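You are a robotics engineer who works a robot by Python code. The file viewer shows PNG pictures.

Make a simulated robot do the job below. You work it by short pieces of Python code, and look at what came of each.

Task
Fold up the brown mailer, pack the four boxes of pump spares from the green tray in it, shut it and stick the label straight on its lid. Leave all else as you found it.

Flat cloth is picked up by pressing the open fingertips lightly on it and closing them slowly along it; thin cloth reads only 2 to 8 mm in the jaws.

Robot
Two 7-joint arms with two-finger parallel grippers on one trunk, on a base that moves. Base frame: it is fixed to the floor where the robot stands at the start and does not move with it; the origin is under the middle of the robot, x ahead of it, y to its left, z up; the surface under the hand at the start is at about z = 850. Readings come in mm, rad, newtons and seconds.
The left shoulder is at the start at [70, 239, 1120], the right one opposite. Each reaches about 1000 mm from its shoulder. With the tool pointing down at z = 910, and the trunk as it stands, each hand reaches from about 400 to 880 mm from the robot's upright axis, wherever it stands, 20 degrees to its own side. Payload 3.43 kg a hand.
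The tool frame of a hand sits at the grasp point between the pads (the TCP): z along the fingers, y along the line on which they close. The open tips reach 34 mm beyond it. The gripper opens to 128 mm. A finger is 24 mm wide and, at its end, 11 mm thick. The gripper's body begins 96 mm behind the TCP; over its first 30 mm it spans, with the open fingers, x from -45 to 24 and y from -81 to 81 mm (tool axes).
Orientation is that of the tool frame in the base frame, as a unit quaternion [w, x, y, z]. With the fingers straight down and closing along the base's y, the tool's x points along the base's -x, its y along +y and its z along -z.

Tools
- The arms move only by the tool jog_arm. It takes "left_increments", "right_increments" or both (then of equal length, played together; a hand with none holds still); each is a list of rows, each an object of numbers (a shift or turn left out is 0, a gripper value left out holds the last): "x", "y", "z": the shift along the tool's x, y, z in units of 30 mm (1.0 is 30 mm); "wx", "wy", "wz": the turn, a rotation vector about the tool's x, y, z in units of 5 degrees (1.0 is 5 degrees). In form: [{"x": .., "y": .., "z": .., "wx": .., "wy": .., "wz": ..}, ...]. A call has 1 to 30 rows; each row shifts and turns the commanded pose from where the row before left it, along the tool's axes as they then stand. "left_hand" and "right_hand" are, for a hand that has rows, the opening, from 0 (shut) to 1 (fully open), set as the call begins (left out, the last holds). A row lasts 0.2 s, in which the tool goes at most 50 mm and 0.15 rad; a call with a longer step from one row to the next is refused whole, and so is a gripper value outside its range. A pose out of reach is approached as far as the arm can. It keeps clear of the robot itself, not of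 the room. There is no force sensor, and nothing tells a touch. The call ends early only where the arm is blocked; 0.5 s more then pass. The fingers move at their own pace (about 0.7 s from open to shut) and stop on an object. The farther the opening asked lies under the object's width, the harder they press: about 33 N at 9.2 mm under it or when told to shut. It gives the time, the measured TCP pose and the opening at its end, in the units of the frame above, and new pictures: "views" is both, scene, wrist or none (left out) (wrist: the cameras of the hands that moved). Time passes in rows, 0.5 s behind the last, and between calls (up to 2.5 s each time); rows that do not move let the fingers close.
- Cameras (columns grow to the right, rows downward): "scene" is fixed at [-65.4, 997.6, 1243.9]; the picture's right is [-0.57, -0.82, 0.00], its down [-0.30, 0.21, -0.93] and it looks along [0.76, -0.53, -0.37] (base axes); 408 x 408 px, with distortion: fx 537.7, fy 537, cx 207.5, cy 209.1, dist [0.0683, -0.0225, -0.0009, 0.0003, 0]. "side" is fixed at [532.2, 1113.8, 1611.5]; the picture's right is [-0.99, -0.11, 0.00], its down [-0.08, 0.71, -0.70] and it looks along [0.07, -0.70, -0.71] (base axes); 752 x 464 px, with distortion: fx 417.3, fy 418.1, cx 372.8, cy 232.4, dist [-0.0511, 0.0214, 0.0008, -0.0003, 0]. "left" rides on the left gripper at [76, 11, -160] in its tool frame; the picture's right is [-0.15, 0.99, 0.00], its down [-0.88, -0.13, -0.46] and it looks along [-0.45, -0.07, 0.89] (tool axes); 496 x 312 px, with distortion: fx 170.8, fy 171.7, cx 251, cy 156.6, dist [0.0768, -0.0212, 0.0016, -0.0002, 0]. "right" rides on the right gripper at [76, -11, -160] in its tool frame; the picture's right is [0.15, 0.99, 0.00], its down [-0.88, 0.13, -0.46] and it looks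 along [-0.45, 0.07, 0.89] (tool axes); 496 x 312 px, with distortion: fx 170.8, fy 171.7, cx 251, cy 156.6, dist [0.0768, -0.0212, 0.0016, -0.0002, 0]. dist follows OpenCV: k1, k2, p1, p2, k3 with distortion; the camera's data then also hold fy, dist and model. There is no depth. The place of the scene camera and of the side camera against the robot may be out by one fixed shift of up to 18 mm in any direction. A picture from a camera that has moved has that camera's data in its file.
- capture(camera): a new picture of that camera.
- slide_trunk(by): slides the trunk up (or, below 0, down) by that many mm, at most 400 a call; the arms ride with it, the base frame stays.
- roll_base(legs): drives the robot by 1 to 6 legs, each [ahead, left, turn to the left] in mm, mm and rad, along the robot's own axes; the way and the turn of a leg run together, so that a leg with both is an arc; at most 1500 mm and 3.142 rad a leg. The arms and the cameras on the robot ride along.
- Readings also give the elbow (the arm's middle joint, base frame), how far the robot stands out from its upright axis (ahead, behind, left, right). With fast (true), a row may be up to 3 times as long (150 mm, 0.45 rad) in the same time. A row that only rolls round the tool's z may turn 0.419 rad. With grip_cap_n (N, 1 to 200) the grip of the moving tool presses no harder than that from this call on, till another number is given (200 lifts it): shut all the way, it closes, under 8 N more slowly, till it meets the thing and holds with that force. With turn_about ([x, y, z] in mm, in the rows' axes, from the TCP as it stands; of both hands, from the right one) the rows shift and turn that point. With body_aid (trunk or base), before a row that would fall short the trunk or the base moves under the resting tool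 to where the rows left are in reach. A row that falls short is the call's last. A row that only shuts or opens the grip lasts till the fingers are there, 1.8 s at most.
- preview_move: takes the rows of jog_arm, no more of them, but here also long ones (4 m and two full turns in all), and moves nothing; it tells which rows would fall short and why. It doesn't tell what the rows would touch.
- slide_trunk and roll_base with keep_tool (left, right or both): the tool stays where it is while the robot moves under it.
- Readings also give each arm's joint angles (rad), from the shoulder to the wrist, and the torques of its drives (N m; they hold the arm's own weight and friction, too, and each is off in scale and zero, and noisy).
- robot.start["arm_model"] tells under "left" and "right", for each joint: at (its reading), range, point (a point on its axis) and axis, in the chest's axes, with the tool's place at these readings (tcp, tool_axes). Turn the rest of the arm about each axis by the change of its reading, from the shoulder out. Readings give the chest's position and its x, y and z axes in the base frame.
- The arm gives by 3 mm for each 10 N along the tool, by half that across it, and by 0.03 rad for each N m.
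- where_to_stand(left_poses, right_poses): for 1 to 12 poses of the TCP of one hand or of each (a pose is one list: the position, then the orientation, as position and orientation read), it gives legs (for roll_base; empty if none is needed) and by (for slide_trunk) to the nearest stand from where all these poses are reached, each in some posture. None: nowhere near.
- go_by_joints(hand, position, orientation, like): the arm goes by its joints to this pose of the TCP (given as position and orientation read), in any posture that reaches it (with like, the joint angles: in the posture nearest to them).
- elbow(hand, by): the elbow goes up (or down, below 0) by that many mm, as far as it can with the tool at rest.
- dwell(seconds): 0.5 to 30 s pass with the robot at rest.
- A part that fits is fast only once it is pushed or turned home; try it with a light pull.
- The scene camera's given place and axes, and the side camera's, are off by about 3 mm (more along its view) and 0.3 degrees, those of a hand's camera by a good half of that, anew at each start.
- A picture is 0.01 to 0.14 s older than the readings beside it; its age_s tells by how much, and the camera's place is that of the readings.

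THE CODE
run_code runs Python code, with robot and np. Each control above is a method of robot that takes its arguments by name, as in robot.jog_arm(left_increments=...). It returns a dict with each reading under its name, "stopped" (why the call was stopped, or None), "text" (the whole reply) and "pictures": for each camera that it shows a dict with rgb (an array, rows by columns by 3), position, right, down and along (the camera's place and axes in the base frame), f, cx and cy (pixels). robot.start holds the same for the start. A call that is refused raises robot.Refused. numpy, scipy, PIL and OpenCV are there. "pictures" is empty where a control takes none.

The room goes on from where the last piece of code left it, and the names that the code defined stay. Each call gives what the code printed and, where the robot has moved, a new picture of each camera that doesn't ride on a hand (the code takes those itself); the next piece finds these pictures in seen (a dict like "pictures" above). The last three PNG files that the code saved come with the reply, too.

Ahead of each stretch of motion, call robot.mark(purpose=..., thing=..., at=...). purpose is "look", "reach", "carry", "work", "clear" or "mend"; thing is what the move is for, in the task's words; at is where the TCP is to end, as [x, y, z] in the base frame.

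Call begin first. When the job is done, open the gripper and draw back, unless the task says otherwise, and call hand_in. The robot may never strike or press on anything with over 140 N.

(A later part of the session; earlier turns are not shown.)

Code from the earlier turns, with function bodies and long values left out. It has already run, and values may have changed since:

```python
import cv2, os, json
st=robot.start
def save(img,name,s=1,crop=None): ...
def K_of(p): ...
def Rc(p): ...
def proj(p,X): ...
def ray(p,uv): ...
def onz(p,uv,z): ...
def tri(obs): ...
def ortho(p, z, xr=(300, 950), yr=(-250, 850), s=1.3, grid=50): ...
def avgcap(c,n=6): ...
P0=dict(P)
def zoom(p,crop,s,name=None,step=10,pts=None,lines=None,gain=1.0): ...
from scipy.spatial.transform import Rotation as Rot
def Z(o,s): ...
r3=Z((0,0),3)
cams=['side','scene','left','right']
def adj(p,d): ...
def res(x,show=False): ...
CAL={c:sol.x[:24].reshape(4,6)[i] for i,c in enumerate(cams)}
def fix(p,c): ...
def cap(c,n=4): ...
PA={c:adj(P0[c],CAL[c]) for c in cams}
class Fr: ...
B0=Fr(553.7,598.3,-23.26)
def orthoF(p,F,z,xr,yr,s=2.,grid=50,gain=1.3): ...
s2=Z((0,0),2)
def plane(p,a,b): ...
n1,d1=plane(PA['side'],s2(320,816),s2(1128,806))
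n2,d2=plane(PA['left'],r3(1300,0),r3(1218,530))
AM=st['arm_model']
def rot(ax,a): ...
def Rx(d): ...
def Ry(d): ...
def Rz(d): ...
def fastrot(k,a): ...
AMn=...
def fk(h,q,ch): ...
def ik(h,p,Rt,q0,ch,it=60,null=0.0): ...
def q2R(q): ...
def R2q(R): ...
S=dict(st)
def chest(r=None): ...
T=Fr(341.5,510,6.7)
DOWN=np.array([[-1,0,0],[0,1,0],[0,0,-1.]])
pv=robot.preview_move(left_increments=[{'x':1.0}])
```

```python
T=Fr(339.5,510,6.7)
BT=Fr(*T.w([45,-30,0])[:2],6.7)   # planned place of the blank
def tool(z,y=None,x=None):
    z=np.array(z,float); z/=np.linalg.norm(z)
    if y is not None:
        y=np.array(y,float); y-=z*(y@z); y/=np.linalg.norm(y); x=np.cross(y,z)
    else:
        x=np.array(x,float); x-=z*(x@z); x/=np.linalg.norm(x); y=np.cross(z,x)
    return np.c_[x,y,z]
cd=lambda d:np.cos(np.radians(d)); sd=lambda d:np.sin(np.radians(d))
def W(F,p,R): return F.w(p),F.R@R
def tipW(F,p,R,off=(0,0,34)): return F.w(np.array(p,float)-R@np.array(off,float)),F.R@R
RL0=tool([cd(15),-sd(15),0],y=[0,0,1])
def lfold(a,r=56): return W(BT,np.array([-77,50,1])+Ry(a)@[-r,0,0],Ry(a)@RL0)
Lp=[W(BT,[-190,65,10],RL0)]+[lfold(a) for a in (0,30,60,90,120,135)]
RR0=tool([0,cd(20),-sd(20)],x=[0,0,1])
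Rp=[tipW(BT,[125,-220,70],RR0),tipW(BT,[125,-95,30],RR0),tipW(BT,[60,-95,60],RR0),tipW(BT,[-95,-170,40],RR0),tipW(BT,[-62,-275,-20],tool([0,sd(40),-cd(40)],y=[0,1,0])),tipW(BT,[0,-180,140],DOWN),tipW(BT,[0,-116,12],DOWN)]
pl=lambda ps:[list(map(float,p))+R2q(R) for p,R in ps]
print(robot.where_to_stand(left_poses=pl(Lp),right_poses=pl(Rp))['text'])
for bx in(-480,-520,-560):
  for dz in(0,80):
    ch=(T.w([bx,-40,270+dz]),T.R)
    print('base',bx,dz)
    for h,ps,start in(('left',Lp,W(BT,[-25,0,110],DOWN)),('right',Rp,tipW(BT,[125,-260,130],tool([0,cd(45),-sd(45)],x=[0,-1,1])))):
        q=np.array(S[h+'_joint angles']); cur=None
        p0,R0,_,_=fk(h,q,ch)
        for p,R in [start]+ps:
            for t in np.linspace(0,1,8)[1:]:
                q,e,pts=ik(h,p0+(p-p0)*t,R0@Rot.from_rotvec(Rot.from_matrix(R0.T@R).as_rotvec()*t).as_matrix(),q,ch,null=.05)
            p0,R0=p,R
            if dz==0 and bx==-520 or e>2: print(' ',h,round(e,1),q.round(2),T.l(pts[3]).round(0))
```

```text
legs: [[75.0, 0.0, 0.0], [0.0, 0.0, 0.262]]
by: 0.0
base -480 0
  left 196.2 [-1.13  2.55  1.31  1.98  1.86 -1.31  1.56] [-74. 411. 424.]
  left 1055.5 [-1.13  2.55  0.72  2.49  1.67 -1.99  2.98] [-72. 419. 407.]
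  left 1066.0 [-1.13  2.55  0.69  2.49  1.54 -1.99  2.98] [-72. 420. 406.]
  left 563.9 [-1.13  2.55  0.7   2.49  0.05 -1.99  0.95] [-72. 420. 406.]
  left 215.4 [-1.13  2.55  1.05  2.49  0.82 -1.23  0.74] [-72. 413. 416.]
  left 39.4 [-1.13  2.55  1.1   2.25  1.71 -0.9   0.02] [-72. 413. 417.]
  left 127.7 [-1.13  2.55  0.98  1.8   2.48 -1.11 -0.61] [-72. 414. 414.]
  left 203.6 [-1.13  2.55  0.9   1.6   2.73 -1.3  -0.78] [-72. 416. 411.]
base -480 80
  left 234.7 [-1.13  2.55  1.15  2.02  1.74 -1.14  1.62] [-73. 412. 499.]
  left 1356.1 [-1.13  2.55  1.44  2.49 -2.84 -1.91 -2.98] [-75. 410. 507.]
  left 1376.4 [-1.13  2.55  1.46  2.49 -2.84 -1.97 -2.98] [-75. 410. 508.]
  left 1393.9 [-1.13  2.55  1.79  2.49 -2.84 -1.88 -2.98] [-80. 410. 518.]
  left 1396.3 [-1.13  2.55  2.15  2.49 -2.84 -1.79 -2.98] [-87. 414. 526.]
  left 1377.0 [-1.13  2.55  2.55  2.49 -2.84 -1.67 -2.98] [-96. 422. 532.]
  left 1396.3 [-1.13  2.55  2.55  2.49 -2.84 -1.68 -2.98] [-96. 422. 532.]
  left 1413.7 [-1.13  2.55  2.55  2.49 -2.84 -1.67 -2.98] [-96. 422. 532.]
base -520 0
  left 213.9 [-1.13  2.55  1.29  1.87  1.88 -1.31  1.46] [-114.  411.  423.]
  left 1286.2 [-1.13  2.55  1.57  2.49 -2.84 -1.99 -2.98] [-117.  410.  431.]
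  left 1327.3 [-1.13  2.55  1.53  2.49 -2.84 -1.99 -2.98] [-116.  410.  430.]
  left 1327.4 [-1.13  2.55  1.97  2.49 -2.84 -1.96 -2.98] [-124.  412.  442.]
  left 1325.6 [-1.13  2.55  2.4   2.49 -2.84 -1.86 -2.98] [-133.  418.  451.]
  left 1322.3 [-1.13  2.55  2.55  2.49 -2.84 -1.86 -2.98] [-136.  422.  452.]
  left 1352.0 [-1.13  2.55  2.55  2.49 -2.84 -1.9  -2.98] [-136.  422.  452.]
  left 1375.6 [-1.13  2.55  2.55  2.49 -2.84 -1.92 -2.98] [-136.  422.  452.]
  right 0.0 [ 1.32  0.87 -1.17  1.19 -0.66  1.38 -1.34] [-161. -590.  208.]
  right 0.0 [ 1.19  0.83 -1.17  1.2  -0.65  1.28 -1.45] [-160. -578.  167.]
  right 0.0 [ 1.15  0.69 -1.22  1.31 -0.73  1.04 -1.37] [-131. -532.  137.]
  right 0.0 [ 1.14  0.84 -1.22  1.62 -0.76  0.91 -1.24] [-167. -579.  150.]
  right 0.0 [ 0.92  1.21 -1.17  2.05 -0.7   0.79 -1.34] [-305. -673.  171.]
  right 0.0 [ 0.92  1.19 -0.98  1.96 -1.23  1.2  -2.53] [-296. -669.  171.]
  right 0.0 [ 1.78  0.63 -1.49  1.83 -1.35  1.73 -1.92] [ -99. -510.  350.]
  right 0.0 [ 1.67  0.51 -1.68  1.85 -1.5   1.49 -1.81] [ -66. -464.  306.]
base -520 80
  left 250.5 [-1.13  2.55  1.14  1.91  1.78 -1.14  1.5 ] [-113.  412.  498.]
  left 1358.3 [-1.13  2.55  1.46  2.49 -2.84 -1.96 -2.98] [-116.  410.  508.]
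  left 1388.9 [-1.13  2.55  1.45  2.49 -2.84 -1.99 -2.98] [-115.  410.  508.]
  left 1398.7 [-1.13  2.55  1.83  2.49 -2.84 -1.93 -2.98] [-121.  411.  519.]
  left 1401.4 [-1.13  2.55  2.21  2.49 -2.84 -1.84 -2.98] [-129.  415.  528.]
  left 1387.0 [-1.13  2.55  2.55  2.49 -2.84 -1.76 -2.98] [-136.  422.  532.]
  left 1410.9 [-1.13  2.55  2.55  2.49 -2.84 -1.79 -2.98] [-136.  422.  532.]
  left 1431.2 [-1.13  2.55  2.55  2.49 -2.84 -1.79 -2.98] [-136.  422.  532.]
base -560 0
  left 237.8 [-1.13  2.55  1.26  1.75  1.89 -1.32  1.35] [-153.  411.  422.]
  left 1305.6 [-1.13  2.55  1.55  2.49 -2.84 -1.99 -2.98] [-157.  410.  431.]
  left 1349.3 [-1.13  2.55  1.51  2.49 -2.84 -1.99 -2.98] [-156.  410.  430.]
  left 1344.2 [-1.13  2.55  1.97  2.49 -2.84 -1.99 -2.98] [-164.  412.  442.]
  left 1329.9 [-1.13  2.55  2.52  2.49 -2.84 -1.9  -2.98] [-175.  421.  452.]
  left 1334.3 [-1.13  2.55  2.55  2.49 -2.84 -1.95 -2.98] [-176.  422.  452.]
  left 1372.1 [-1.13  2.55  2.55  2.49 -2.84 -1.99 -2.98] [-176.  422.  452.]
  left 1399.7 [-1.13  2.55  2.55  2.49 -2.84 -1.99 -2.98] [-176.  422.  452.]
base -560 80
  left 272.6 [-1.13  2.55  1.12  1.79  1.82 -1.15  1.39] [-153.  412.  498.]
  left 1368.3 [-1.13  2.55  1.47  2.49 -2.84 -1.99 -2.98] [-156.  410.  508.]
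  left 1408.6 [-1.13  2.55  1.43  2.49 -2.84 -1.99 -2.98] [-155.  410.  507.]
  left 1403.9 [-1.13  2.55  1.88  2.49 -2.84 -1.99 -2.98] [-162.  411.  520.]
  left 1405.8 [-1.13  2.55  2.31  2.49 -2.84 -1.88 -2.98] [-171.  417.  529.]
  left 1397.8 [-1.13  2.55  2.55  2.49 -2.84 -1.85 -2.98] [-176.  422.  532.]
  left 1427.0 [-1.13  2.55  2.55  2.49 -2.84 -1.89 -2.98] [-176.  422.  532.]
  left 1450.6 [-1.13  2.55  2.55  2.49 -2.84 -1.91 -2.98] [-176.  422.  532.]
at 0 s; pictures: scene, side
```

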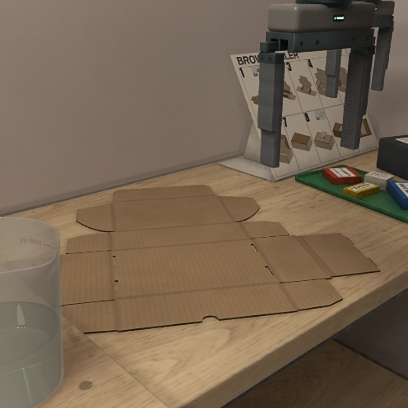

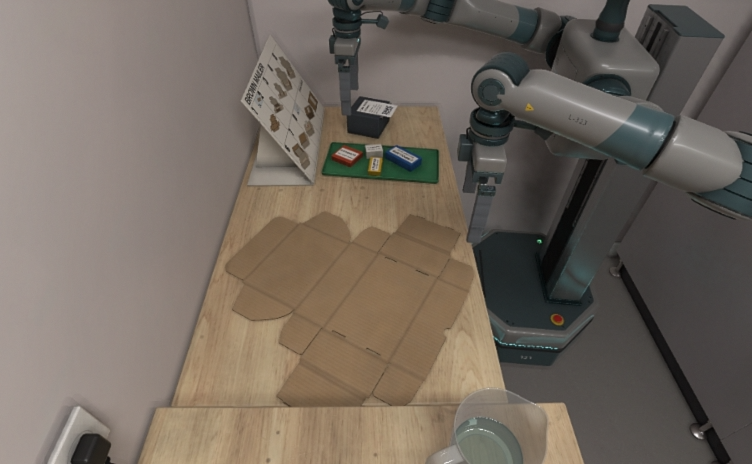

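```python
def slerpR(R0,R1,t): return R0@Rot.from_rotvec(Rot.from_matrix(R0.T@R1).as_rotvec()*t).as_matrix()
def margin(h,q):
    r=AMn[h]['rng']; return np.minimum(q-r[:,0],r[:,1]-q)
def follow(h,q,ps,ch,show=True,n=6):
    p0,R0,_,_=fk(h,q,ch); out=[]
    for p,R in ps:
        worst=0;mm=9
        for t in np.linspace(0,1,n+1)[1:]:
            q,e,pts=ik(h,p0+(p-p0)*t,slerpR(R0,R,t),q,ch,null=.05); worst=max(worst,e); mm=min(mm,margin(h,q).min())
        p0,R0=p,R; out.append((q,worst,mm,pts))
        if show: print(' ',h,round(worst,1),round(mm,2),q.round(2),'elbow',T.l(pts[3]).round(0))
    return out
for bx in(-480,-540):
    ch=(T.w([bx,-40,270]),T.R); print(bx)
    q,e,_=ik('left',*W(BT,[-25,0,110],DOWN),[1.4,.8,1.3,1.7,1.3,-1.5,1.8],ch); print(q.round(2),e)
    follow('left',q,Lp,ch)
ch=chest()
for seed in ([1.4,.8,1.3,1.7,1.3,-1.5,1.8],S['left_joint angles']):
    q,e,pts=ik('left',*W(B0,[0,0,110],DOWN),seed,ch); print(q.round(2),e,pts[3].round(0))
    follow('left',q,[W(B0,[0,0,34],DOWN),W(BT,[0,0,34],DOWN),W(BT,[0,0,110],DOWN)],ch)
```

```text
-480
[ 1.39  0.26 -1.14  1.93  1.54 -1.99  1.62] 0.027987732030190775
  left 672.1 0.02 [ 1.1  -0.38 -2.55  2.46  2.03 -1.99  2.82] elbow [-77.  21.  71.]
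  left 654.5 0.02 [ 1.49 -0.38 -2.55  2.49  0.98 -1.99  2.27] elbow [-26.  20. 214.]
  left 319.8 0.02 [ 1.83 -0.15 -2.55  2.49  0.27 -1.99  1.4 ] elbow [ -1. 114. 356.]
  left 224.2 0.02 [ 1.97  0.43 -2.11  2.49  0.8  -1.21  0.78] elbow [-38. 349. 412.]
  left 71.8 0.02 [ 1.92  0.57 -1.96  2.24  1.68 -0.98  0.03] elbow [-56. 401. 391.]
  left 0.0 0.34 [ 1.66  0.53 -1.76  1.78  2.21 -1.35 -0.38] elbow [-29. 385. 300.]
  left 0.0 0.42 [ 1.49  0.47 -1.64  1.54  2.32 -1.59 -0.42] elbow [-18. 361. 240.]
-540
[ 1.4   0.24 -1.13  1.74  1.46 -1.99  1.43] 0.034924895891697505
  left 417.9 0.02 [ 1.53 -0.38 -2.55  2.49  0.92 -1.99  2.26] elbow [-85.  20. 227.]
  left 376.1 0.02 [ 0.88  0.54 -1.97  2.45 -0.96 -1.75 -0.03] elbow [-188.  394.   18.]
  left 121.4 0.02 [ 0.73  0.51 -1.3   2.49 -0.11 -1.85 -0.31] elbow [-206.  378.  -11.]
  left 115.6 0.02 [ 1.14  0.54 -1.17  2.48  0.89 -1.78  0.03] elbow [-120.  392.  124.]
  left 0.0 0.09 [ 1.34  0.56 -1.24  2.06  1.53 -1.58 -0.11] elbow [-103.  400.  197.]
  left 0.0 0.36 [ 1.43  0.46 -1.42  1.55  2.03 -1.65 -0.38] elbow [-80. 360. 222.]
  left 0.0 0.26 [ 1.46  0.38 -1.57  1.27  2.27 -1.75 -0.52] elbow [-66. 324. 228.]
[ 1.27  1.23 -0.94  1.5   1.44 -1.91 -0.19] 0.00011369569536694992 [ 235.  634. 1090.]
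  left 0.0 0.15 [ 1.3   1.28 -1.21  1.52  1.49 -1.67 -0.18] elbow [-104.  144.  240.]
  left 0.0 0.28 [ 1.25  1.57 -1.25  2.23  1.57 -1.57  0.78] elbow [-217.  184.  270.]
  left 0.0 0.24 [ 1.37  1.55 -1.13  2.21  1.71 -1.77  0.79] elbow [-209.  182.  276.]
[-0.69  2.03  0.48  1.5   1.95 -1.34 -0.26] 8.186223358167753e-05 [ 222.  616. 1260.]
  left 0.0 0.37 [-0.79  2.06  0.37  1.52  1.97 -1.14 -0.27] elbow [-86. 112. 399.]
  left 0.0 0.28 [-0.11  1.83 -0.1   2.23  1.65 -1.25  0.77] elbow [-208.  169.  373.]
  left 0.0 0.28 [ 0.03  1.94 -0.09  2.21  1.84 -1.32  0.7 ] elbow [-226.  157.  422.]
at 0 s; pictures: none, as the robot has not moved
```

```python
rng=np.random.default_rng(0)
def allik(h,p,R,ch,n=60):
    out=[]; r=AMn[h]['rng']
    for i in range(n):
        q,e,pts=ik(h,p,R,r[:,0]+(r[:,1]-r[:,0])*rng.uniform(.1,.9,7),ch,it=50)
        if e<1: out.append((margin(h,q).min(),q,pts))
    return sorted(out,key=lambda t:-t[0])
for bx,dz in((-480,0),(-560,0),(-560,100),(-620,0)):
    ch=(T.w([bx,-40,270+dz]),T.R); print(bx,dz)
    for m,q,pts in allik('left',*lfold(0),ch)[:7]: print('  ',round(m,2),q.round(2),T.l(pts[3]).round(0))
```

```text
-480 0
-560 0
   0.1 [-0.12  0.32 -0.74  2.42  2.38  0.79  2.34] [-518.  312. -142.]
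   0.1 [ 0.17  0.52 -1.09  2.42 -0.92 -1.09 -0.47] [-414.  387. -106.]
   0.1 [ 0.3   0.57 -1.24  2.42 -0.94 -1.21 -0.37] [-372.  403.  -85.]
   0.1 [ 0.29  0.57 -1.23  2.42 -0.94 -1.2  -0.38] [-375.  402.  -87.]
   0.1 [ 0.1   0.49 -1.01  2.42 -0.9  -1.03 -0.52] [-436.  375. -115.]
   0.1 [ 0.31  0.57 -1.26  2.42 -0.94 -1.22 -0.36] [-369.  404.  -84.]
   0.1 [ 0.04  0.46 -0.94  2.42 -0.87 -0.97 -0.58] [-456.  363. -123.]
-560 100
   0.36 [-0.38  0.08 -0.43  2.16  2.42  0.26  2.19] [-622.  219.  -38.]
   0.36 [-0.36  0.12 -0.47  2.16  2.32  0.29  2.31] [-616.  233.  -39.]
   0.36 [ 0.24  0.59 -1.31  2.16 -1.16 -1.11 -0.07] [-397.  409.   11.]
   0.36 [-0.16  0.39 -0.79  2.16 -1.15 -0.65 -0.33] [-534.  338.  -33.]
   0.36 [ 0.29  0.6  -1.38  2.16 -1.15 -1.16 -0.04] [-380.  413.   18.]
   0.36 [ 0.45  0.61 -1.58  2.16 -1.13 -1.31  0.03] [-331.  417.   40.]
   0.36 [ 0.56  0.6  -1.72  2.16 -1.1  -1.41  0.08] [-299.  414.   56.]
-620 0
   0.2 [-0.07  0.2  -0.57  2.31  2.61  0.69  2.14] [-554.  266. -153.]
   0.2 [-0.07  0.21 -0.58  2.31  2.61  0.69  2.14] [-553.  268. -153.]
   0.2 [ 0.17  0.45 -0.91  2.31  2.38  0.94  2.59] [-465.  362. -115.]
   0.2 [ 0.35  0.55 -1.13  2.31 -0.82 -1.11 -0.37] [-409.  396.  -81.]
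   0.2 [ 0.29  0.52 -1.06  2.31 -0.8  -1.05 -0.42] [-427.  387.  -93.]
   0.2 [ 0.28  0.52 -1.05  2.31 -0.8  -1.05 -0.43] [-429.  385.  -94.]
   0.2 [ 0.4   0.57 -1.19  2.31 -0.82 -1.15 -0.32] [-395.  402.  -71.]
at 0 s; pictures: none, as the robot has not moved
```

```python
BT2=Fr(*T.w([45,-180,0])[:2],6.7)
RL1=tool([0,-cd(30),-sd(30)],x=[0,0,1])
Lp2=[tipW(BT2,[95,165,40],RL1),tipW(BT2,[25,100,40],RL1),tipW(BT2,[-95,165,40],RL1),tipW(BT2,[-62,275,-20],tool([0,-sd(40),-cd(40)],y=[0,1,0])),tipW(BT2,[0,180,140],DOWN),tipW(BT2,[0,116,12],DOWN)]
Rp2=[tipW(BT2,[0,-116,12],DOWN)]
def wr(ps): return np.array([p-R[:,2]*236 for p,R in ps])
WL=wr(Lp+Lp2); WR=wr(Rp+Rp2)
best=[]
for bx in range(-620,-320,20):
  for by in range(-460,0,20):
    for hd in(-10,0,10,20):
      for dz in(0,50,100,150):
        R=Rz(6.7+hd); o=T.w([bx,by,271+dz])
        dl=np.linalg.norm(WL-(o+R@[66,237,0]),axis=1); dr=np.linalg.norm(WR-(o+R@[66,-242,0]),axis=1)
        d=np.r_[dl,dr]; best.append((min(d.min()-340,685-d.max()),bx,by,hd,dz,dl.min(),dl.max(),dr.min(),dr.max()))
best.sort(reverse=True)
for b_ in best[:14]: print(np.round(b_,0))
for hd in(-10,0,10,20): print([np.round(b_,0) for b_ in best if b_[3]==hd][0])
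print([np.round(b_,0) for b_ in best if b_[4]==0][0])
```

```text
[  24. -340. -460.    0.  150.  364.  654.  413.  656.]
[  19. -360. -460.    0.  150.  370.  666.  426.  666.]
[  18. -380. -440.    0.  150.  361.  667.  429.  660.]
[  17. -380. -460.    0.  100.  357.  663.  415.  668.]
[  16. -340. -440.   10.  150.  356.  663.  370.  607.]
[  14. -400. -420.    0.  150.  354.  668.  435.  655.]
[  14. -360. -440.    0.  150.  354.  653.  416.  649.]
[  12. -360. -460.   10.  100.  360.  673.  365.  624.]
[  11. -480.  -40.   10.  150.  353.  674.  422.  646.]
[  11. -340. -460.   10.  100.  351.  659.  352.  615.]
[  11. -400. -460.    0.   50.  352.  664.  410.  674.]
[  10. -380. -460.   10.   50.  354.  675.  356.  629.]
[  10. -380. -440.   10.  100.  353.  675.  367.  617.]
[  10. -420. -400.    0.  150.  350.  671.  442.  658.]
[   8. -340. -440.  -10.  150.  348.  625.  435.  668.]
[  24. -340. -460.    0.  150.  364.  654.  413.  656.]
[  16. -340. -440.   10.  150.  356.  663.  370.  607.]
[   5. -440.  -60.   20.  150.  348.  673.  345.  583.]
[  -1. -420. -460.    0.    0.  339.  670.  413.  684.]
at 0 s; pictures: none, as the robot has not moved
```

```python
def meas(h): return np.array(S[h+'_position'],float),q2R(S[h+'_orientation'])
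CMD={h:meas(h) for h in('left','right')}
def sync(*hs):
    for h in hs: CMD[h]=meas(h)
def rv(R0,R1): return Rot.from_matrix(R0.T@R1).as_rotvec()
def lerp(A,B,t): return A[0]+(B[0]-A[0])*t,slerpR(A[1],B[1],t)
def plan(start,wps,v=150,w=35,n=None):
    """wps: list of pose or (pose,dict(v,w,r)); returns poses at 0.2 s"""
    pts=[start];opt=[{}]
    for x in wps:
        if isinstance(x[1],dict): pts.append(x[0]);opt.append(x[1])
        else: pts.append(x);opt.append({})
    D=lambda A,B:max(np.linalg.norm(B[0]-A[0]),np.linalg.norm(rv(A[1],B[1]))*120,1e-6)
    dense=[start];sp=[]
    for i in range(1,len(pts)):
        vi=(opt[i].get('v',v),opt[i].get('w',w)); r=opt[i].get('r',0)
        if r and i<len(pts)-1:
            A=lerp(pts[i],pts[i-1],min(.5,r/D(pts[i],pts[i-1]))); B=lerp(pts[i],pts[i+1],min(.5,r/D(pts[i],pts[i+1])))
            vn=(opt[i+1].get('v',v),opt[i+1].get('w',w))
            dense.append(A);sp.append(vi)
            for t in np.linspace(0,1,9)[1:]:
                dense.append(lerp(lerp(A,pts[i],t),lerp(pts[i],B,t),t)); sp.append((vi[0]**(1-t)*vn[0]**t,vi[1]**(1-t)*vn[1]**t))
        else: dense.append(pts[i]);sp.append(vi)
    dt=[max(np.linalg.norm(B[0]-A[0])/s[0],np.degrees(np.linalg.norm(rv(A[1],B[1])))/s[1],1e-6) for A,B,s in zip(dense[:-1],dense[1:],sp)]
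    tt=np.r_[0,np.cumsum(dt)]
    N=n or max(int(np.ceil(tt[-1]/.2+1.1)),2)
    wt=np.ones(N)
    if N>=3: wt[0]=.45;wt[-1]=.45
    ts=np.cumsum(wt)/wt.sum()*tt[-1]; out=[]
    for t in ts:
        i=min(max(np.searchsorted(tt,t)-1,0),len(dt)-1); out.append(lerp(dense[i],dense[i+1],min((t-tt[i])/dt[i],1)))
    return out
def rows(start,ps):
    out=[];p,R=start
    for q,Q in ps:
        d=R.T@(q-p)/30; a=np.degrees(rv(R,Q))/5
        out.append(dict(x=float(d[0]),y=float(d[1]),z=float(d[2]),wx=float(a[0]),wy=float(a[1]),wz=float(a[2]))); p,R=q,Q
    return out
def upd(r):
    for k,v_ in r.items():
        if k not in('pictures','text'): S[k]=v_
def rep(hs=('left','right'),F=None):
    F=F or T
    for h in hs:
        p,R=meas(h); print(h,'tcp',F.l(p).round(1),'dev',((p-CMD[h][0])@F.R).round(1),np.degrees(F.R.T@R@rv(CMD[h][1],R)).round(1),'grip',S[h+'_grip_width'],'q',np.round(S[h+'_joint angles'],2),'elbow',T.l(S[h+'_elbow']).round(0))
def go(L=None,R=None,gl=None,gr=None,F=None,quiet=False,**kw):
    tr={h:list(x) for h,x in(('left',L),('right',R)) if x is not None}
    N=max(len(x) for x in tr.values())
    for h in tr: tr[h]+= [tr[h][-1]]*(N-len(tr[h]))
    k=int(np.ceil(N/30)); cuts=np.linspace(0,N,k+1).round().astype(int)
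    for i0,i1 in zip(cuts[:-1],cuts[1:]):
        a=dict(kw)
        for h in tr: a[h+'_increments']=rows(CMD[h],tr[h][i0:i1])
        if gl is not None: a['left_hand']=float(gl)
        if gr is not None: a['right_hand']=float(gr)
        r=robot.jog_arm(**a); upd(r)
        for h in tr: CMD[h]=tr[h][i1-1]
        if r['stopped']:
            print('STOPPED',r['stopped']); rep(tr,F); raise RuntimeError('stopped')
    if not quiet: print('t',S['t'],'rows',N); rep(tr,F)
    return r
def pre(L=None,R=None):
    a={}
    tr={h:list(x) for h,x in(('left',L),('right',R)) if x is not None}
    N=max(len(x) for x in tr.values())
    for h in tr:
        x=tr[h]+[tr[h][-1]]*(N-len(tr[h]))
        if N>30: x=[x[i] for i in np.linspace(0,N-1,30).round().astype(int)]
        a[h+'_increments']=rows(CMD[h],x)
    t=robot.preview_move(**a)['text']; print('preview:',t); return t.startswith('every row')
def mark(purpose,thing,p): robot.mark(purpose=purpose,thing=thing,at=[float(round(x,1)) for x in (p[0] if isinstance(p,tuple) else p)])
def lfold(a,R0,l=50,r=56,F=None): return W(F or BT,np.array([-77,l,1])+Ry(a)@[-r,0,0],Ry(a)@R0)
for yaw in(15,0):
    RL0=tool([cd(yaw),-sd(yaw),0],y=[0,0,1])
    seq=[W(B0,[0,0,80],DOWN),W(B0,[0,0,34],DOWN),W(BT,[0,0,34],DOWN),W(BT,[-30,10,90],DOWN),W(BT,[-170,55,80],Ry(60)@RL0),W(BT,[-215,65,30],Ry(20)@RL0),W(BT,[-200,65,1],RL0)]+[lfold(a,RL0) for a in(0,30,60,90,110,130)]
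    pre(L=seq)
    follow('left',np.array(S['left_joint angles']),seq,chest())
```

```text
preview: left hand would fall short: row 5, 6, 7, 8, 9 (row 5: joint 4 at its end (1 is at the shoulder); short by 90.0 mm and 1.047 rad; another posture of the arm reaches the last pose; with body_aid the robot looks for a place from which the rows are in reach)
  left 0.0 0.4 [-0.71  2.06  0.4   1.51  1.98 -1.25 -0.27] elbow [-97. 114. 411.]
  left 0.0 0.38 [-0.78  2.08  0.34  1.52  1.99 -1.12 -0.28] elbow [-84. 109. 404.]
  left 0.0 0.28 [-0.13  1.89 -0.12  2.23  1.68 -1.17  0.76] elbow [-203.  161.  398.]
  left 0.0 0.23 [ 0.17  1.99 -0.32  2.28  1.81 -1.21  0.68] elbow [-252.  155.  438.]
  left 47.3 0.02 [ 1.23  2.48 -1.52  2.46  1.93 -0.74 -1.72] elbow [-562.   85.  378.]
  left 178.8 0.02 [ 1.65  2.55 -2.1   2.33  2.54 -0.58 -2.98] elbow [-603.   64.  227.]
  left 282.2 0.02 [ 2.06  2.55 -2.13  2.22  2.43 -0.83 -2.98] elbow [-558.   58.   96.]
  left 269.7 0.02 [ 2.13  2.55 -2.23  2.24  2.37 -0.65 -2.98] elbow [-544.   55.   72.]
  left 165.5 0.02 [ 1.42  2.46 -2.05  2.41  2.42 -0.16 -2.72] elbow [-577.   90.  302.]
  left 0.0 0.07 [ 0.54  2.32 -1.34  2.42  2.33 -0.17 -2.05] elbow [-391.  111.  505.]
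  left 0.0 0.12 [ 0.21  2.2  -0.8   2.19  2.25 -0.79 -1.54] elbow [-286.  122.  505.]
  left 0.0 0.36 [-0.02  2.   -0.42  1.97  2.22 -1.29 -1.33] elbow [-220.  151.  435.]
  left 0.0 0.42 [-0.59  1.98  0.06  1.72  2.33 -1.59 -1.3 ] elbow [-132.  137.  396.]
preview: left hand would fall short: row 5, 6, 7, 8, 9, 10, 11 (row 5: joint 4 at its end (1 is at the shoulder); short by 98.0 mm and 1.082 rad; another posture of the arm reaches the last pose; with body_aid the robot looks for a place from which the rows are in reach)
  left 0.0 0.4 [-0.71  2.06  0.4   1.51  1.98 -1.25 -0.27] elbow [-97. 114. 411.]
  left 0.0 0.38 [-0.78  2.08  0.34  1.52  1.99 -1.12 -0.28] elbow [-84. 109. 404.]
  left 0.0 0.28 [-0.13  1.89 -0.12  2.23  1.68 -1.17  0.76] elbow [-203.  161.  398.]
  left 0.0 0.23 [ 0.17  1.99 -0.32  2.28  1.81 -1.21  0.68] elbow [-252.  155.  438.]
  left 142.2 0.02 [ 0.92  2.53 -1.45  2.49  1.31 -0.49 -1.1 ] elbow [-527.   65.  474.]
  left 123.1 0.02 [ 1.07  2.46 -2.4   2.46 -1.81 -0.7   1.22] elbow [-554.   82.  404.]
  left 57.3 0.02 [ 1.56  2.55 -2.55  2.26 -2.21 -0.75  1.42] elbow [-612.   56.  248.]
  left 52.2 0.02 [ 1.75  2.55 -2.55  2.32 -2.04 -0.52  1.26] elbow [-602.   55.  184.]
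  left 80.7 0.02 [ 1.03  2.31 -2.07  2.49 -0.94 -0.51  0.62] elbow [-495.  125.  394.]
  left 117.4 0.02 [ 0.19  2.4  -1.2   2.49 -0.18 -0.3   0.55] elbow [-309.   77.  564.]
  left 57.7 0.02 [-0.15  2.49 -0.7   2.33 -1.02  0.44  1.8 ] elbow [-194.   30.  590.]
  left 0.0 0.13 [-0.28  2.27 -0.35  2.08 -0.97  1.05  1.87] elbow [-158.   83.  519.]
  left 0.0 0.31 [-0.64  2.23 -0.05  1.82 -0.85  1.42  1.82] elbow [-79.  78. 461.]
at 0 s; pictures: scene, side
```

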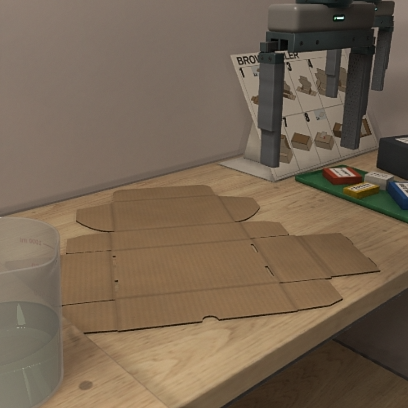

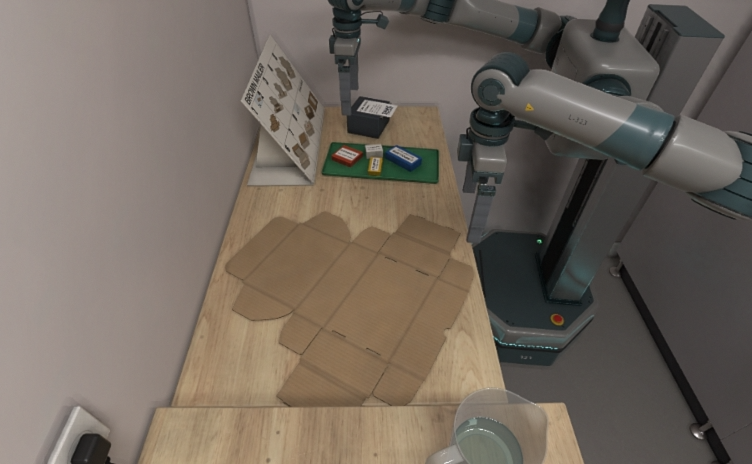

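```python
RL0=tool([cd(15),-sd(15),0],y=[0,0,1])
Lp=[W(B0,[0,0,34],DOWN),W(BT,[0,0,34],DOWN),W(BT,[-190,65,10],RL0)]+[lfold(a,RL0) for a in (0,30,60,90,120,135)]
WL=wr(Lp+Lp2); WR=wr(Rp+Rp2)
best=[]
for bx in range(-620,-380,20):
  for by in range(-460,0,20):
    for hd in(0,10,20):
      for dz in(100,150,200,250,300):
        R=Rz(6.7+hd); o=T.w([bx,by,271+dz])
        dl=np.linalg.norm(WL-(o+R@[66,237,0]),axis=1); dr=np.linalg.norm(WR-(o+R@[66,-242,0]),axis=1)
        d=np.r_[dl,dr]; best.append((min(d.min()-345,686-d.max()),bx,by,hd,dz,dl.min(),dl.max(),dr.min(),dr.max()))
best.sort(reverse=True)
for b_ in best[:14]: print(np.round(b_,0))
for hd in(0,10,20): print([np.round(b_,0) for b_ in best if b_[3]==hd][0])
```

```text
[  15. -400. -180.   10.  300.  382.  671.  423.  645.]
[  15. -400.  -40.   10.  250.  362.  665.  360.  632.]
[  15. -400. -160.   10.  300.  382.  671.  414.  645.]
[  15. -400. -280.   10.  250.  360.  671.  434.  624.]
[  14. -400. -140.   10.  300.  383.  672.  406.  645.]
[  13. -420. -240.   10.  250.  361.  673.  447.  632.]
[  13. -420. -100.   10.  250.  359.  673.  393.  628.]
[  13. -400.  -20.   10.  250.  370.  670.  358.  639.]
[  13. -400. -200.   10.  300.  384.  673.  433.  646.]
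[  13. -400. -120.   10.  300.  384.  673.  399.  645.]
[  12. -400. -320.    0.  250.  357.  660.  468.  668.]
[  12. -420. -220.   10.  250.  357.  669.  443.  630.]
[  12. -400. -340.    0.  250.  367.  669.  472.  674.]
[  11. -400. -140.    0.  300.  362.  634.  446.  675.]
[  12. -400. -320.    0.  250.  357.  660.  468.  668.]
[  15. -400. -180.   10.  300.  382.  671.  423.  645.]
[   5. -400. -280.   20.  200.  352.  681.  371.  560.]
at 0 s; pictures: none, as the robot has not moved
```

```python
for bx,by,hd,dz in((-480,-120,0,220),(-500,-120,5,200)):
    ch=(T.w([bx,by,271+dz]),Rz(6.7+hd)); print(bx,by,hd,dz)
    q,e,pts=ik('left',*W(B0,[0,0,110],DOWN),[.9,.9,-1.,1.5,1.7,-1.3,0],ch); print(q.round(2),e)
    seq=[W(B0,[0,0,34],DOWN),W(BT,[0,0,34],DOWN),W(BT,[-30,10,90],DOWN),W(BT,[-170,55,80],Ry(60)@RL0),W(BT,[-215,65,30],Ry(20)@RL0),W(BT,[-200,65,1],RL0)]+[lfold(a,RL0) for a in(0,30,60,90,110,130,90)]
    o=follow('left',q,seq,ch); print()
    follow('left',o[-1][0],Lp2,ch); print()
    q,e,pts=ik('right',*tipW(BT,[125,-260,130],tool([0,cd(45),-sd(45)],x=[0,-1,1])),S['right_joint angles'],ch)
    follow('right',q,Rp,ch)
```

```text
-480 -120 0 220
[ 1.22  0.46 -1.33  1.28  1.25 -1.55  0.26] 1.3772885041128559e-06
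  left 0.0 0.48 [ 1.15  0.42 -1.4   1.16  1.22 -1.41  0.22] elbow [-42. 263. 333.]
  left 0.0 0.49 [ 1.06  0.48 -1.48  1.8   1.1  -1.52  1.31] elbow [-69. 287. 302.]
  left 0.0 0.47 [ 1.19  0.54 -1.55  1.98  1.2  -1.53  1.45] elbow [-57. 309. 350.]
  left 92.0 0.02 [ 1.1   0.81 -2.07  2.49  0.09 -1.43  0.37] elbow [-138.  407.  336.]
  left 87.0 0.02 [ 0.41  0.82 -1.99  2.29 -1.15 -1.5   0.26] elbow [-301.  411.  200.]
  left 0.0 0.28 [ 0.23  0.76 -1.8   1.94 -1.55 -1.46  0.42] elbow [-345.  388.  167.]
  left 0.0 0.58 [ 0.26  0.73 -1.66  1.9  -1.47 -1.31  0.42] elbow [-329.  378.  162.]
  left 0.0 0.2 [ 0.34  0.84 -1.54  2.32 -0.69 -1.22  0.04] elbow [-308.  413.  200.]
  left 0.0 0.09 [ 0.63  0.84 -1.4   2.41  0.27 -1.33 -0.11] elbow [-226.  415.  247.]
  left 0.0 0.13 [ 0.89  0.78 -1.34  2.13  1.11 -1.34 -0.29] elbow [-154.  396.  295.]
  left 0.0 0.43 [ 0.99  0.69 -1.37  1.81  1.53 -1.43 -0.48] elbow [-116.  364.  307.]
  left 0.0 0.42 [ 1.06  0.55 -1.47  1.41  1.87 -1.58 -0.67] elbow [-78. 313. 310.]
  left 0.0 0.39 [ 1.02  0.79 -1.5   2.13  1.14 -1.24 -0.25] elbow [-137.  400.  326.]

  left 0.0 0.62 [ 0.84  0.7  -1.19  1.32  2.18 -0.95  1.64] elbow [-146.  371.  272.]
  left 0.0 0.71 [ 0.77  0.73 -1.23  1.61  1.99 -0.75  1.87] elbow [-168.  380.  258.]
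  left 0.0 0.58 [ 0.57  0.99 -1.19  1.94  1.96 -0.65  1.84] elbow [-263.  459.  281.]
  left 0.0 0.62 [ 0.57  1.03 -1.1   1.83  1.65 -0.89  0.45] elbow [-268.  469.  294.]
  left 0.0 0.35 [ 1.27  0.58 -1.42  1.98  1.34 -1.66  1.37] elbow [-52. 323. 388.]
  left 0.0 0.39 [ 1.15  0.41 -1.59  1.78  1.16 -1.47  1.39] elbow [-43. 259. 329.]

  right 0.0 0.75 [ 0.71  0.58 -0.8   1.12 -1.03  1.24 -1.59] elbow [-154. -578.  226.]
  right 0.0 0.79 [ 0.71  0.4  -0.87  1.08 -1.11  1.08 -1.57] elbow [-134. -505.  198.]
  right 0.0 0.83 [ 0.62  0.55 -0.9   1.45 -1.16  0.95 -1.38] elbow [-176. -562.  194.]
  right 0.0 0.67 [ 0.3   0.84 -0.85  1.85 -1.13  0.8  -1.45] elbow [-303. -665.  207.]
  right 0.0 0.41 [ 0.43  0.92 -0.88  1.87 -1.65  1.02 -2.59] elbow [-277. -686.  244.]
  right 0.0 0.28 [ 1.23  0.49 -1.36  1.95 -1.83  1.72 -1.73] elbow [ -40. -534.  367.]
  right 0.0 0.33 [ 1.16  0.34 -1.6   1.74 -1.98  1.48 -1.72] elbow [ -33. -472.  325.]
-500 -120 5 200
[ 1.28  0.29 -1.35  1.08  1.27 -1.56  0.15] 2.8492946908011898e-05
  left 0.0 0.47 [ 1.21  0.25 -1.41  0.96  1.25 -1.43  0.1 ] elbow [-65. 231. 329.]
  left 0.0 0.48 [ 1.13  0.37 -1.5   1.69  1.15 -1.53  1.23] elbow [-94. 277. 299.]
  left 0.0 0.48 [ 1.26  0.43 -1.57  1.87  1.26 -1.53  1.36] elbow [-85. 302. 350.]
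  left 58.1 0.02 [ 1.21  0.73 -2.03  2.49  0.25 -1.36  0.32] elbow [-166.  411.  341.]
  left 68.0 0.02 [ 0.53  0.8  -2.    2.33 -1.04 -1.44  0.2 ] elbow [-330.  420.  189.]
  left 0.0 0.24 [ 0.34  0.75 -1.84  1.99 -1.48 -1.37  0.38] elbow [-374.  398.  153.]
  left 0.0 0.53 [ 0.36  0.7  -1.69  1.94 -1.39 -1.23  0.38] elbow [-356.  384.  146.]
  left 0.0 0.2 [ 0.48  0.78 -1.57  2.32 -0.56 -1.2  -0.02] elbow [-328.  413.  183.]
  left 0.0 0.13 [ 0.78  0.76 -1.44  2.36  0.39 -1.32 -0.16] elbow [-241.  413.  239.]
  left 0.0 0.19 [ 1.01  0.67 -1.39  2.04  1.2  -1.35 -0.35] elbow [-172.  389.  290.]
  left 0.0 0.53 [ 1.1   0.56 -1.43  1.69  1.6  -1.46 -0.54] elbow [-134.  352.  304.]
  left 0.0 0.38 [ 1.16  0.41 -1.55  1.27  1.93 -1.63 -0.74] elbow [-96. 294. 311.]
  left 0.0 0.47 [ 1.14  0.68 -1.56  2.04  1.24 -1.23 -0.3 ] elbow [-155.  393.  327.]

  left 0.0 0.06 [ 1.49  0.43 -2.43  1.19  0.35  0.83 -2.26] elbow [-75. 314. 418.]
  left 0.0 0.22 [ 1.39  0.55 -2.15  1.51 -0.04  0.51 -2.02] elbow [-102.  352.  388.]
  left 0.0 0.44 [ 1.3   0.85 -2.09  1.87 -0.36  0.38 -1.9 ] elbow [-193.  449.  378.]
  left 0.0 0.25 [ 1.06  0.95 -1.66  1.76 -1.27  0.73 -2.76] elbow [-243.  470.  337.]
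  left 0.0 0.52 [ 1.64  0.43 -1.84  1.85 -1.57  1.32 -1.82] elbow [-68. 308. 493.]
  left 0.0 0.67 [ 1.4   0.27 -1.86  1.67 -1.77  1.26 -1.77] elbow [-50. 241. 393.]

  right 0.0 0.77 [ 0.69  0.69 -0.76  1.17 -0.98  1.22 -1.57] elbow [-152. -588.  220.]
  right 0.0 0.82 [ 0.7   0.5  -0.84  1.15 -1.07  1.06 -1.53] elbow [-131. -516.  189.]
  right 0.0 0.93 [ 0.61  0.64 -0.87  1.49 -1.12  0.91 -1.35] elbow [-170. -572.  190.]
  right 0.0 0.62 [ 0.26  0.93 -0.79  1.89 -1.07  0.75 -1.45] elbow [-292. -676.  212.]
  right 0.0 0.44 [ 0.36  1.   -0.78  1.9  -1.61  1.   -2.57] elbow [-272. -693.  246.]
  right 0.0 0.27 [ 1.25  0.59 -1.31  1.97 -1.79  1.74 -1.73] elbow [ -38. -534.  360.]
  right 0.0 0.32 [ 1.18  0.44 -1.56  1.78 -1.95  1.5  -1.7 ] elbow [ -29. -474.  319.]
at 0 s; pictures: none, as the robot has not moved
```

```python
mark('reach','brown mailer',meas('left'))
r=robot.slide_trunk(by=240,keep_tool='both'); upd(r); print(r['stopped']); rep()
def leg_to(x,y,hd):
    x0,y0,h0=S['robot x, y, heading']; th=np.radians(hd)-h0
    d=Rz(-np.degrees(h0+th/2))@[x-x0,y-y0,0]; k=1 if abs(th)<1e-4 else (th/2)/np.sin(th/2)
    return [float(d[0]*k),float(d[1]*k),float(th)]
if not r['stopped']:
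    r=robot.roll_base(legs=[leg_to(*T.w([-500,-120,0])[:2],6.7)],keep_tool='both'); upd(r); print(r['text']); rep()
```

```text
None
left tcp [ 55.9   3.4 234.7] dev [-0.2  1.6 -1.7] [0.  0.1 0. ] grip 127.8 q [ 0.19  1.65 -0.37  2.16  1.54 -1.38  0.57] elbow [-222.  187.  538.]
right tcp [ 299.9 -450.9  231.5] dev [-0.  -0.2 -1.4] [0. 0. 0.] grip 127.9 q [ 1.51 -0.05 -1.59  1.02 -1.61  1.53 -2.07] elbow [  73. -709.  484.]
t: 12.0
left_position: [398.8, 509.1, 1086.8]
left_orientation: [-0.001, 0.001, 1.0, -0.001]
left_grip_width: 127.8
left_joint angles: [1.08, 0.456, -0.988, 1.915, 1.237, -2.018, 1.136]
left_joint torques: [24.13, 2.31, 8.03, 3.58, 0.53, 0.11, 0.27]
left_elbow: [236.1, 775.0, 1188.1]
right_position: [693.7, 86.5, 1082.5]
right_orientation: [-0.002, 0.001, 1.0, 0.0]
right_grip_width: 127.9
right_joint angles: [1.518, 0.463, -1.566, 0.761, -1.588, 1.522, -2.728]
right_joint torques: [24.44, 0.97, 5.69, -1.87, 0.09, -0.19, 0.08]
right_elbow: [366.8, -18.6, 1339.1]
trunk travel left (down, up): [-840.0, 100.0]
robot x, y, heading: [-141.6, 324.8, 0.115]
stands out: [854.0, 299.0, 483.0, 468.0]
chest position: [-136.3, 326.4, 1358.0]
chest axes: [[0.9935, 0.1141, -0.0051], [-0.1141, 0.9935, 0.0005], [0.0051, 0.0001, 1.0]]
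left tcp [ 58.8  -7.8 236.8] dev [ 2.7 -9.6  0.4] [-0.1  0.  -0.1] grip 127.8 q [ 1.08  0.46 -0.99  1.92  1.24 -2.02  1.14] elbow [-72. 275. 338.]
right tcp [ 302.4 -461.9  232.5] dev [  2.4 -11.3  -0.4] [ 0.1  0.1 -0.1] grip 127.9 q [ 1.52  0.46 -1.57  0.76 -1.59  1.52 -2.73] elbow [ -35. -528.  489.]
at 12 s; pictures: scene, side
```

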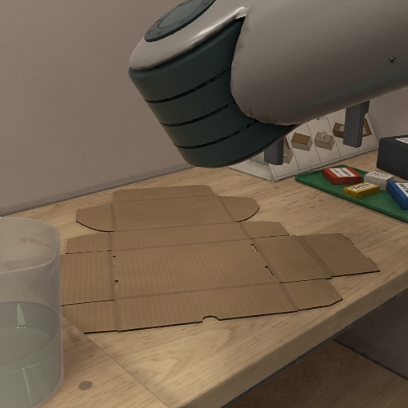

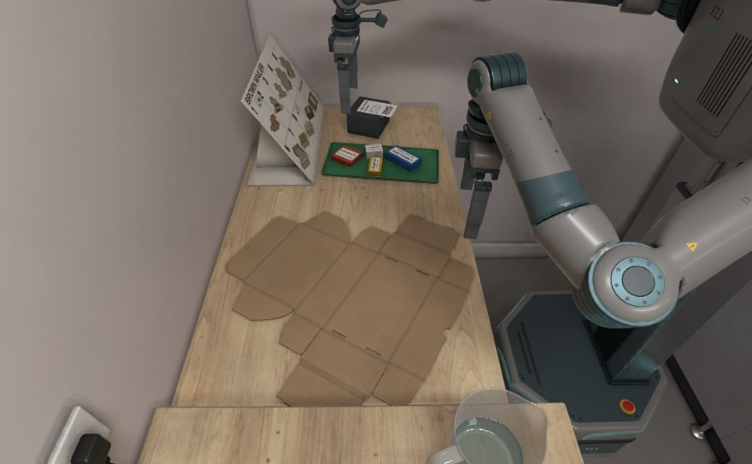

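```python
sync('left','right')
def hinge(o,ax,deg):
    R=rot(ax,np.radians(deg)); M=np.eye(4); M[:3,:3]=R; M[:3,3]=np.array(o,float)-R@np.array(o,float); return M
ANG=dict(front=0,back=0,lid=0,tuck=0,wL=0,wR=0,eFL=0,eFR=0,eBL=0,eBR=0,sL=0,sR=0,s1L=0,s1R=0,s2L=0,s2R=0)
def blank(A=None,zt=2.,**kw):
    a=dict(ANG); a.update(A or {}); a.update(kw); out={}; zh=1.
    def add(n,M,pts): out[n]=(np.c_[np.array(pts,float),np.full(len(pts),zt),np.ones(len(pts))]@M.T)[:,:3]
    I=np.eye(4); add('base',I,[(-76.5,-120),(76.5,-120),(76.5,120),(-76.5,120)])
    Mf=hinge([-76.5,0,zh],[0,1,0],a['front']); add('front',Mf,[(-76.5,-116.5),(-76.5,116.5),(-152,116.5),(-152,12),(-143,5),(-143,-5),(-152,-12),(-152,-116.5)])
    Mb=hinge([76.5,0,zh],[0,-1,0],a['back']); add('back',Mb,[(76.5,-116.5),(153.5,-116.5),(153.5,116.5),(76.5,116.5)])
    Ml=Mb@hinge([153.5,0,zh],[0,-1,0],a['lid']); add('lid',Ml,[(153.5,-109.5),(302,-109.5),(302,109.5),(153.5,109.5)])
    Mt=Ml@hinge([302,0,zh],[0,-1,0],a['tuck']); add('tuck',Mt,[(302,-105),(355,-104),(368,-99),(373,-87),(373,87),(368,99),(355,104),(302,105)])
    for s,n in((1,'L'),(-1,'R')):
        f=lambda P:[(x,s*y) for x,y in P]
        add('w'+n,Ml@hinge([0,s*109.5,zh],[s,0,0],a['w'+n]),f([(156,109.5),(160,125),(175,147),(195,162),(218,177),(271,177),(294,109.5)]))
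        ear=[(80,116.5),(80,189),(135,189),(147,165),(150,116.5)]
        add('eB'+n,Mb@hinge([0,s*116.5,zh],[s,0,0],a['eB'+n]),f(ear))
        add('eF'+n,Mf@hinge([0,s*116.5,zh],[s,0,0],a['eF'+n]),f([(-x,y) for x,y in ear]))
        Ms=hinge([0,s*120,zh],[s,0,0],a['s'+n]); add('s'+n,Ms,f([(-76.5,120),(76.5,120),(76.5,195.5),(-76.5,195.5)]))
        M1=Ms@hinge([0,s*195.5,zh],[s,0,0],a['s1'+n]); add('s1'+n,M1,f([(-73,195.5),(73,195.5),(73,204.5),(-73,204.5)]))
        M2=M1@hinge([0,s*204.5,zh],[s,0,0],a['s2'+n]); add('s2'+n,M2,f([(-73,204.5),(73,204.5),(71,278),(54,278),(52,282),(28,282),(26,278),(-26,278),(-28,282),(-52,282),(-54,278),(-71,278)]))
        for t in(1,-1): add('slot%s%d'%(n,t),I,f([(t*23,110),(t*57,110),(t*57,114),(t*23,114)]))
    return out
def dens(P,n=6,closed=True):
    P=np.asarray(P,float); Q=np.vstack([P,P[:1]]) if closed else P
    return np.vstack([np.linspace(a,b,n,endpoint=False) for a,b in zip(Q[:-1],Q[1:])]+[Q[-1:]])
def over(p,F,model,crop=None,s=3,name=None,gain=1.3,only=None,extra=None,step=0):
    crop=crop or (0,0,p['rgb'].shape[1],p['rgb'].shape[0])
    L=[proj(p,F.w(dens(P))) for k,P in model.items() if only is None or k in only]
    for P in (extra or []): L.append((proj(p,dens(P)),(255,80,80)))
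    return zoom(p,crop,s,name,step=step,lines=L,gain=gain)
over(cap('left'),B0,blank(),name='a.png');over(cap('right'),B0,blank(),name='b.png');over(cap('side'),B0,blank(),(215,200,485,415),5,'c.png');
```

```text
at 12 s; pictures: a.png, b.png, c.png
```

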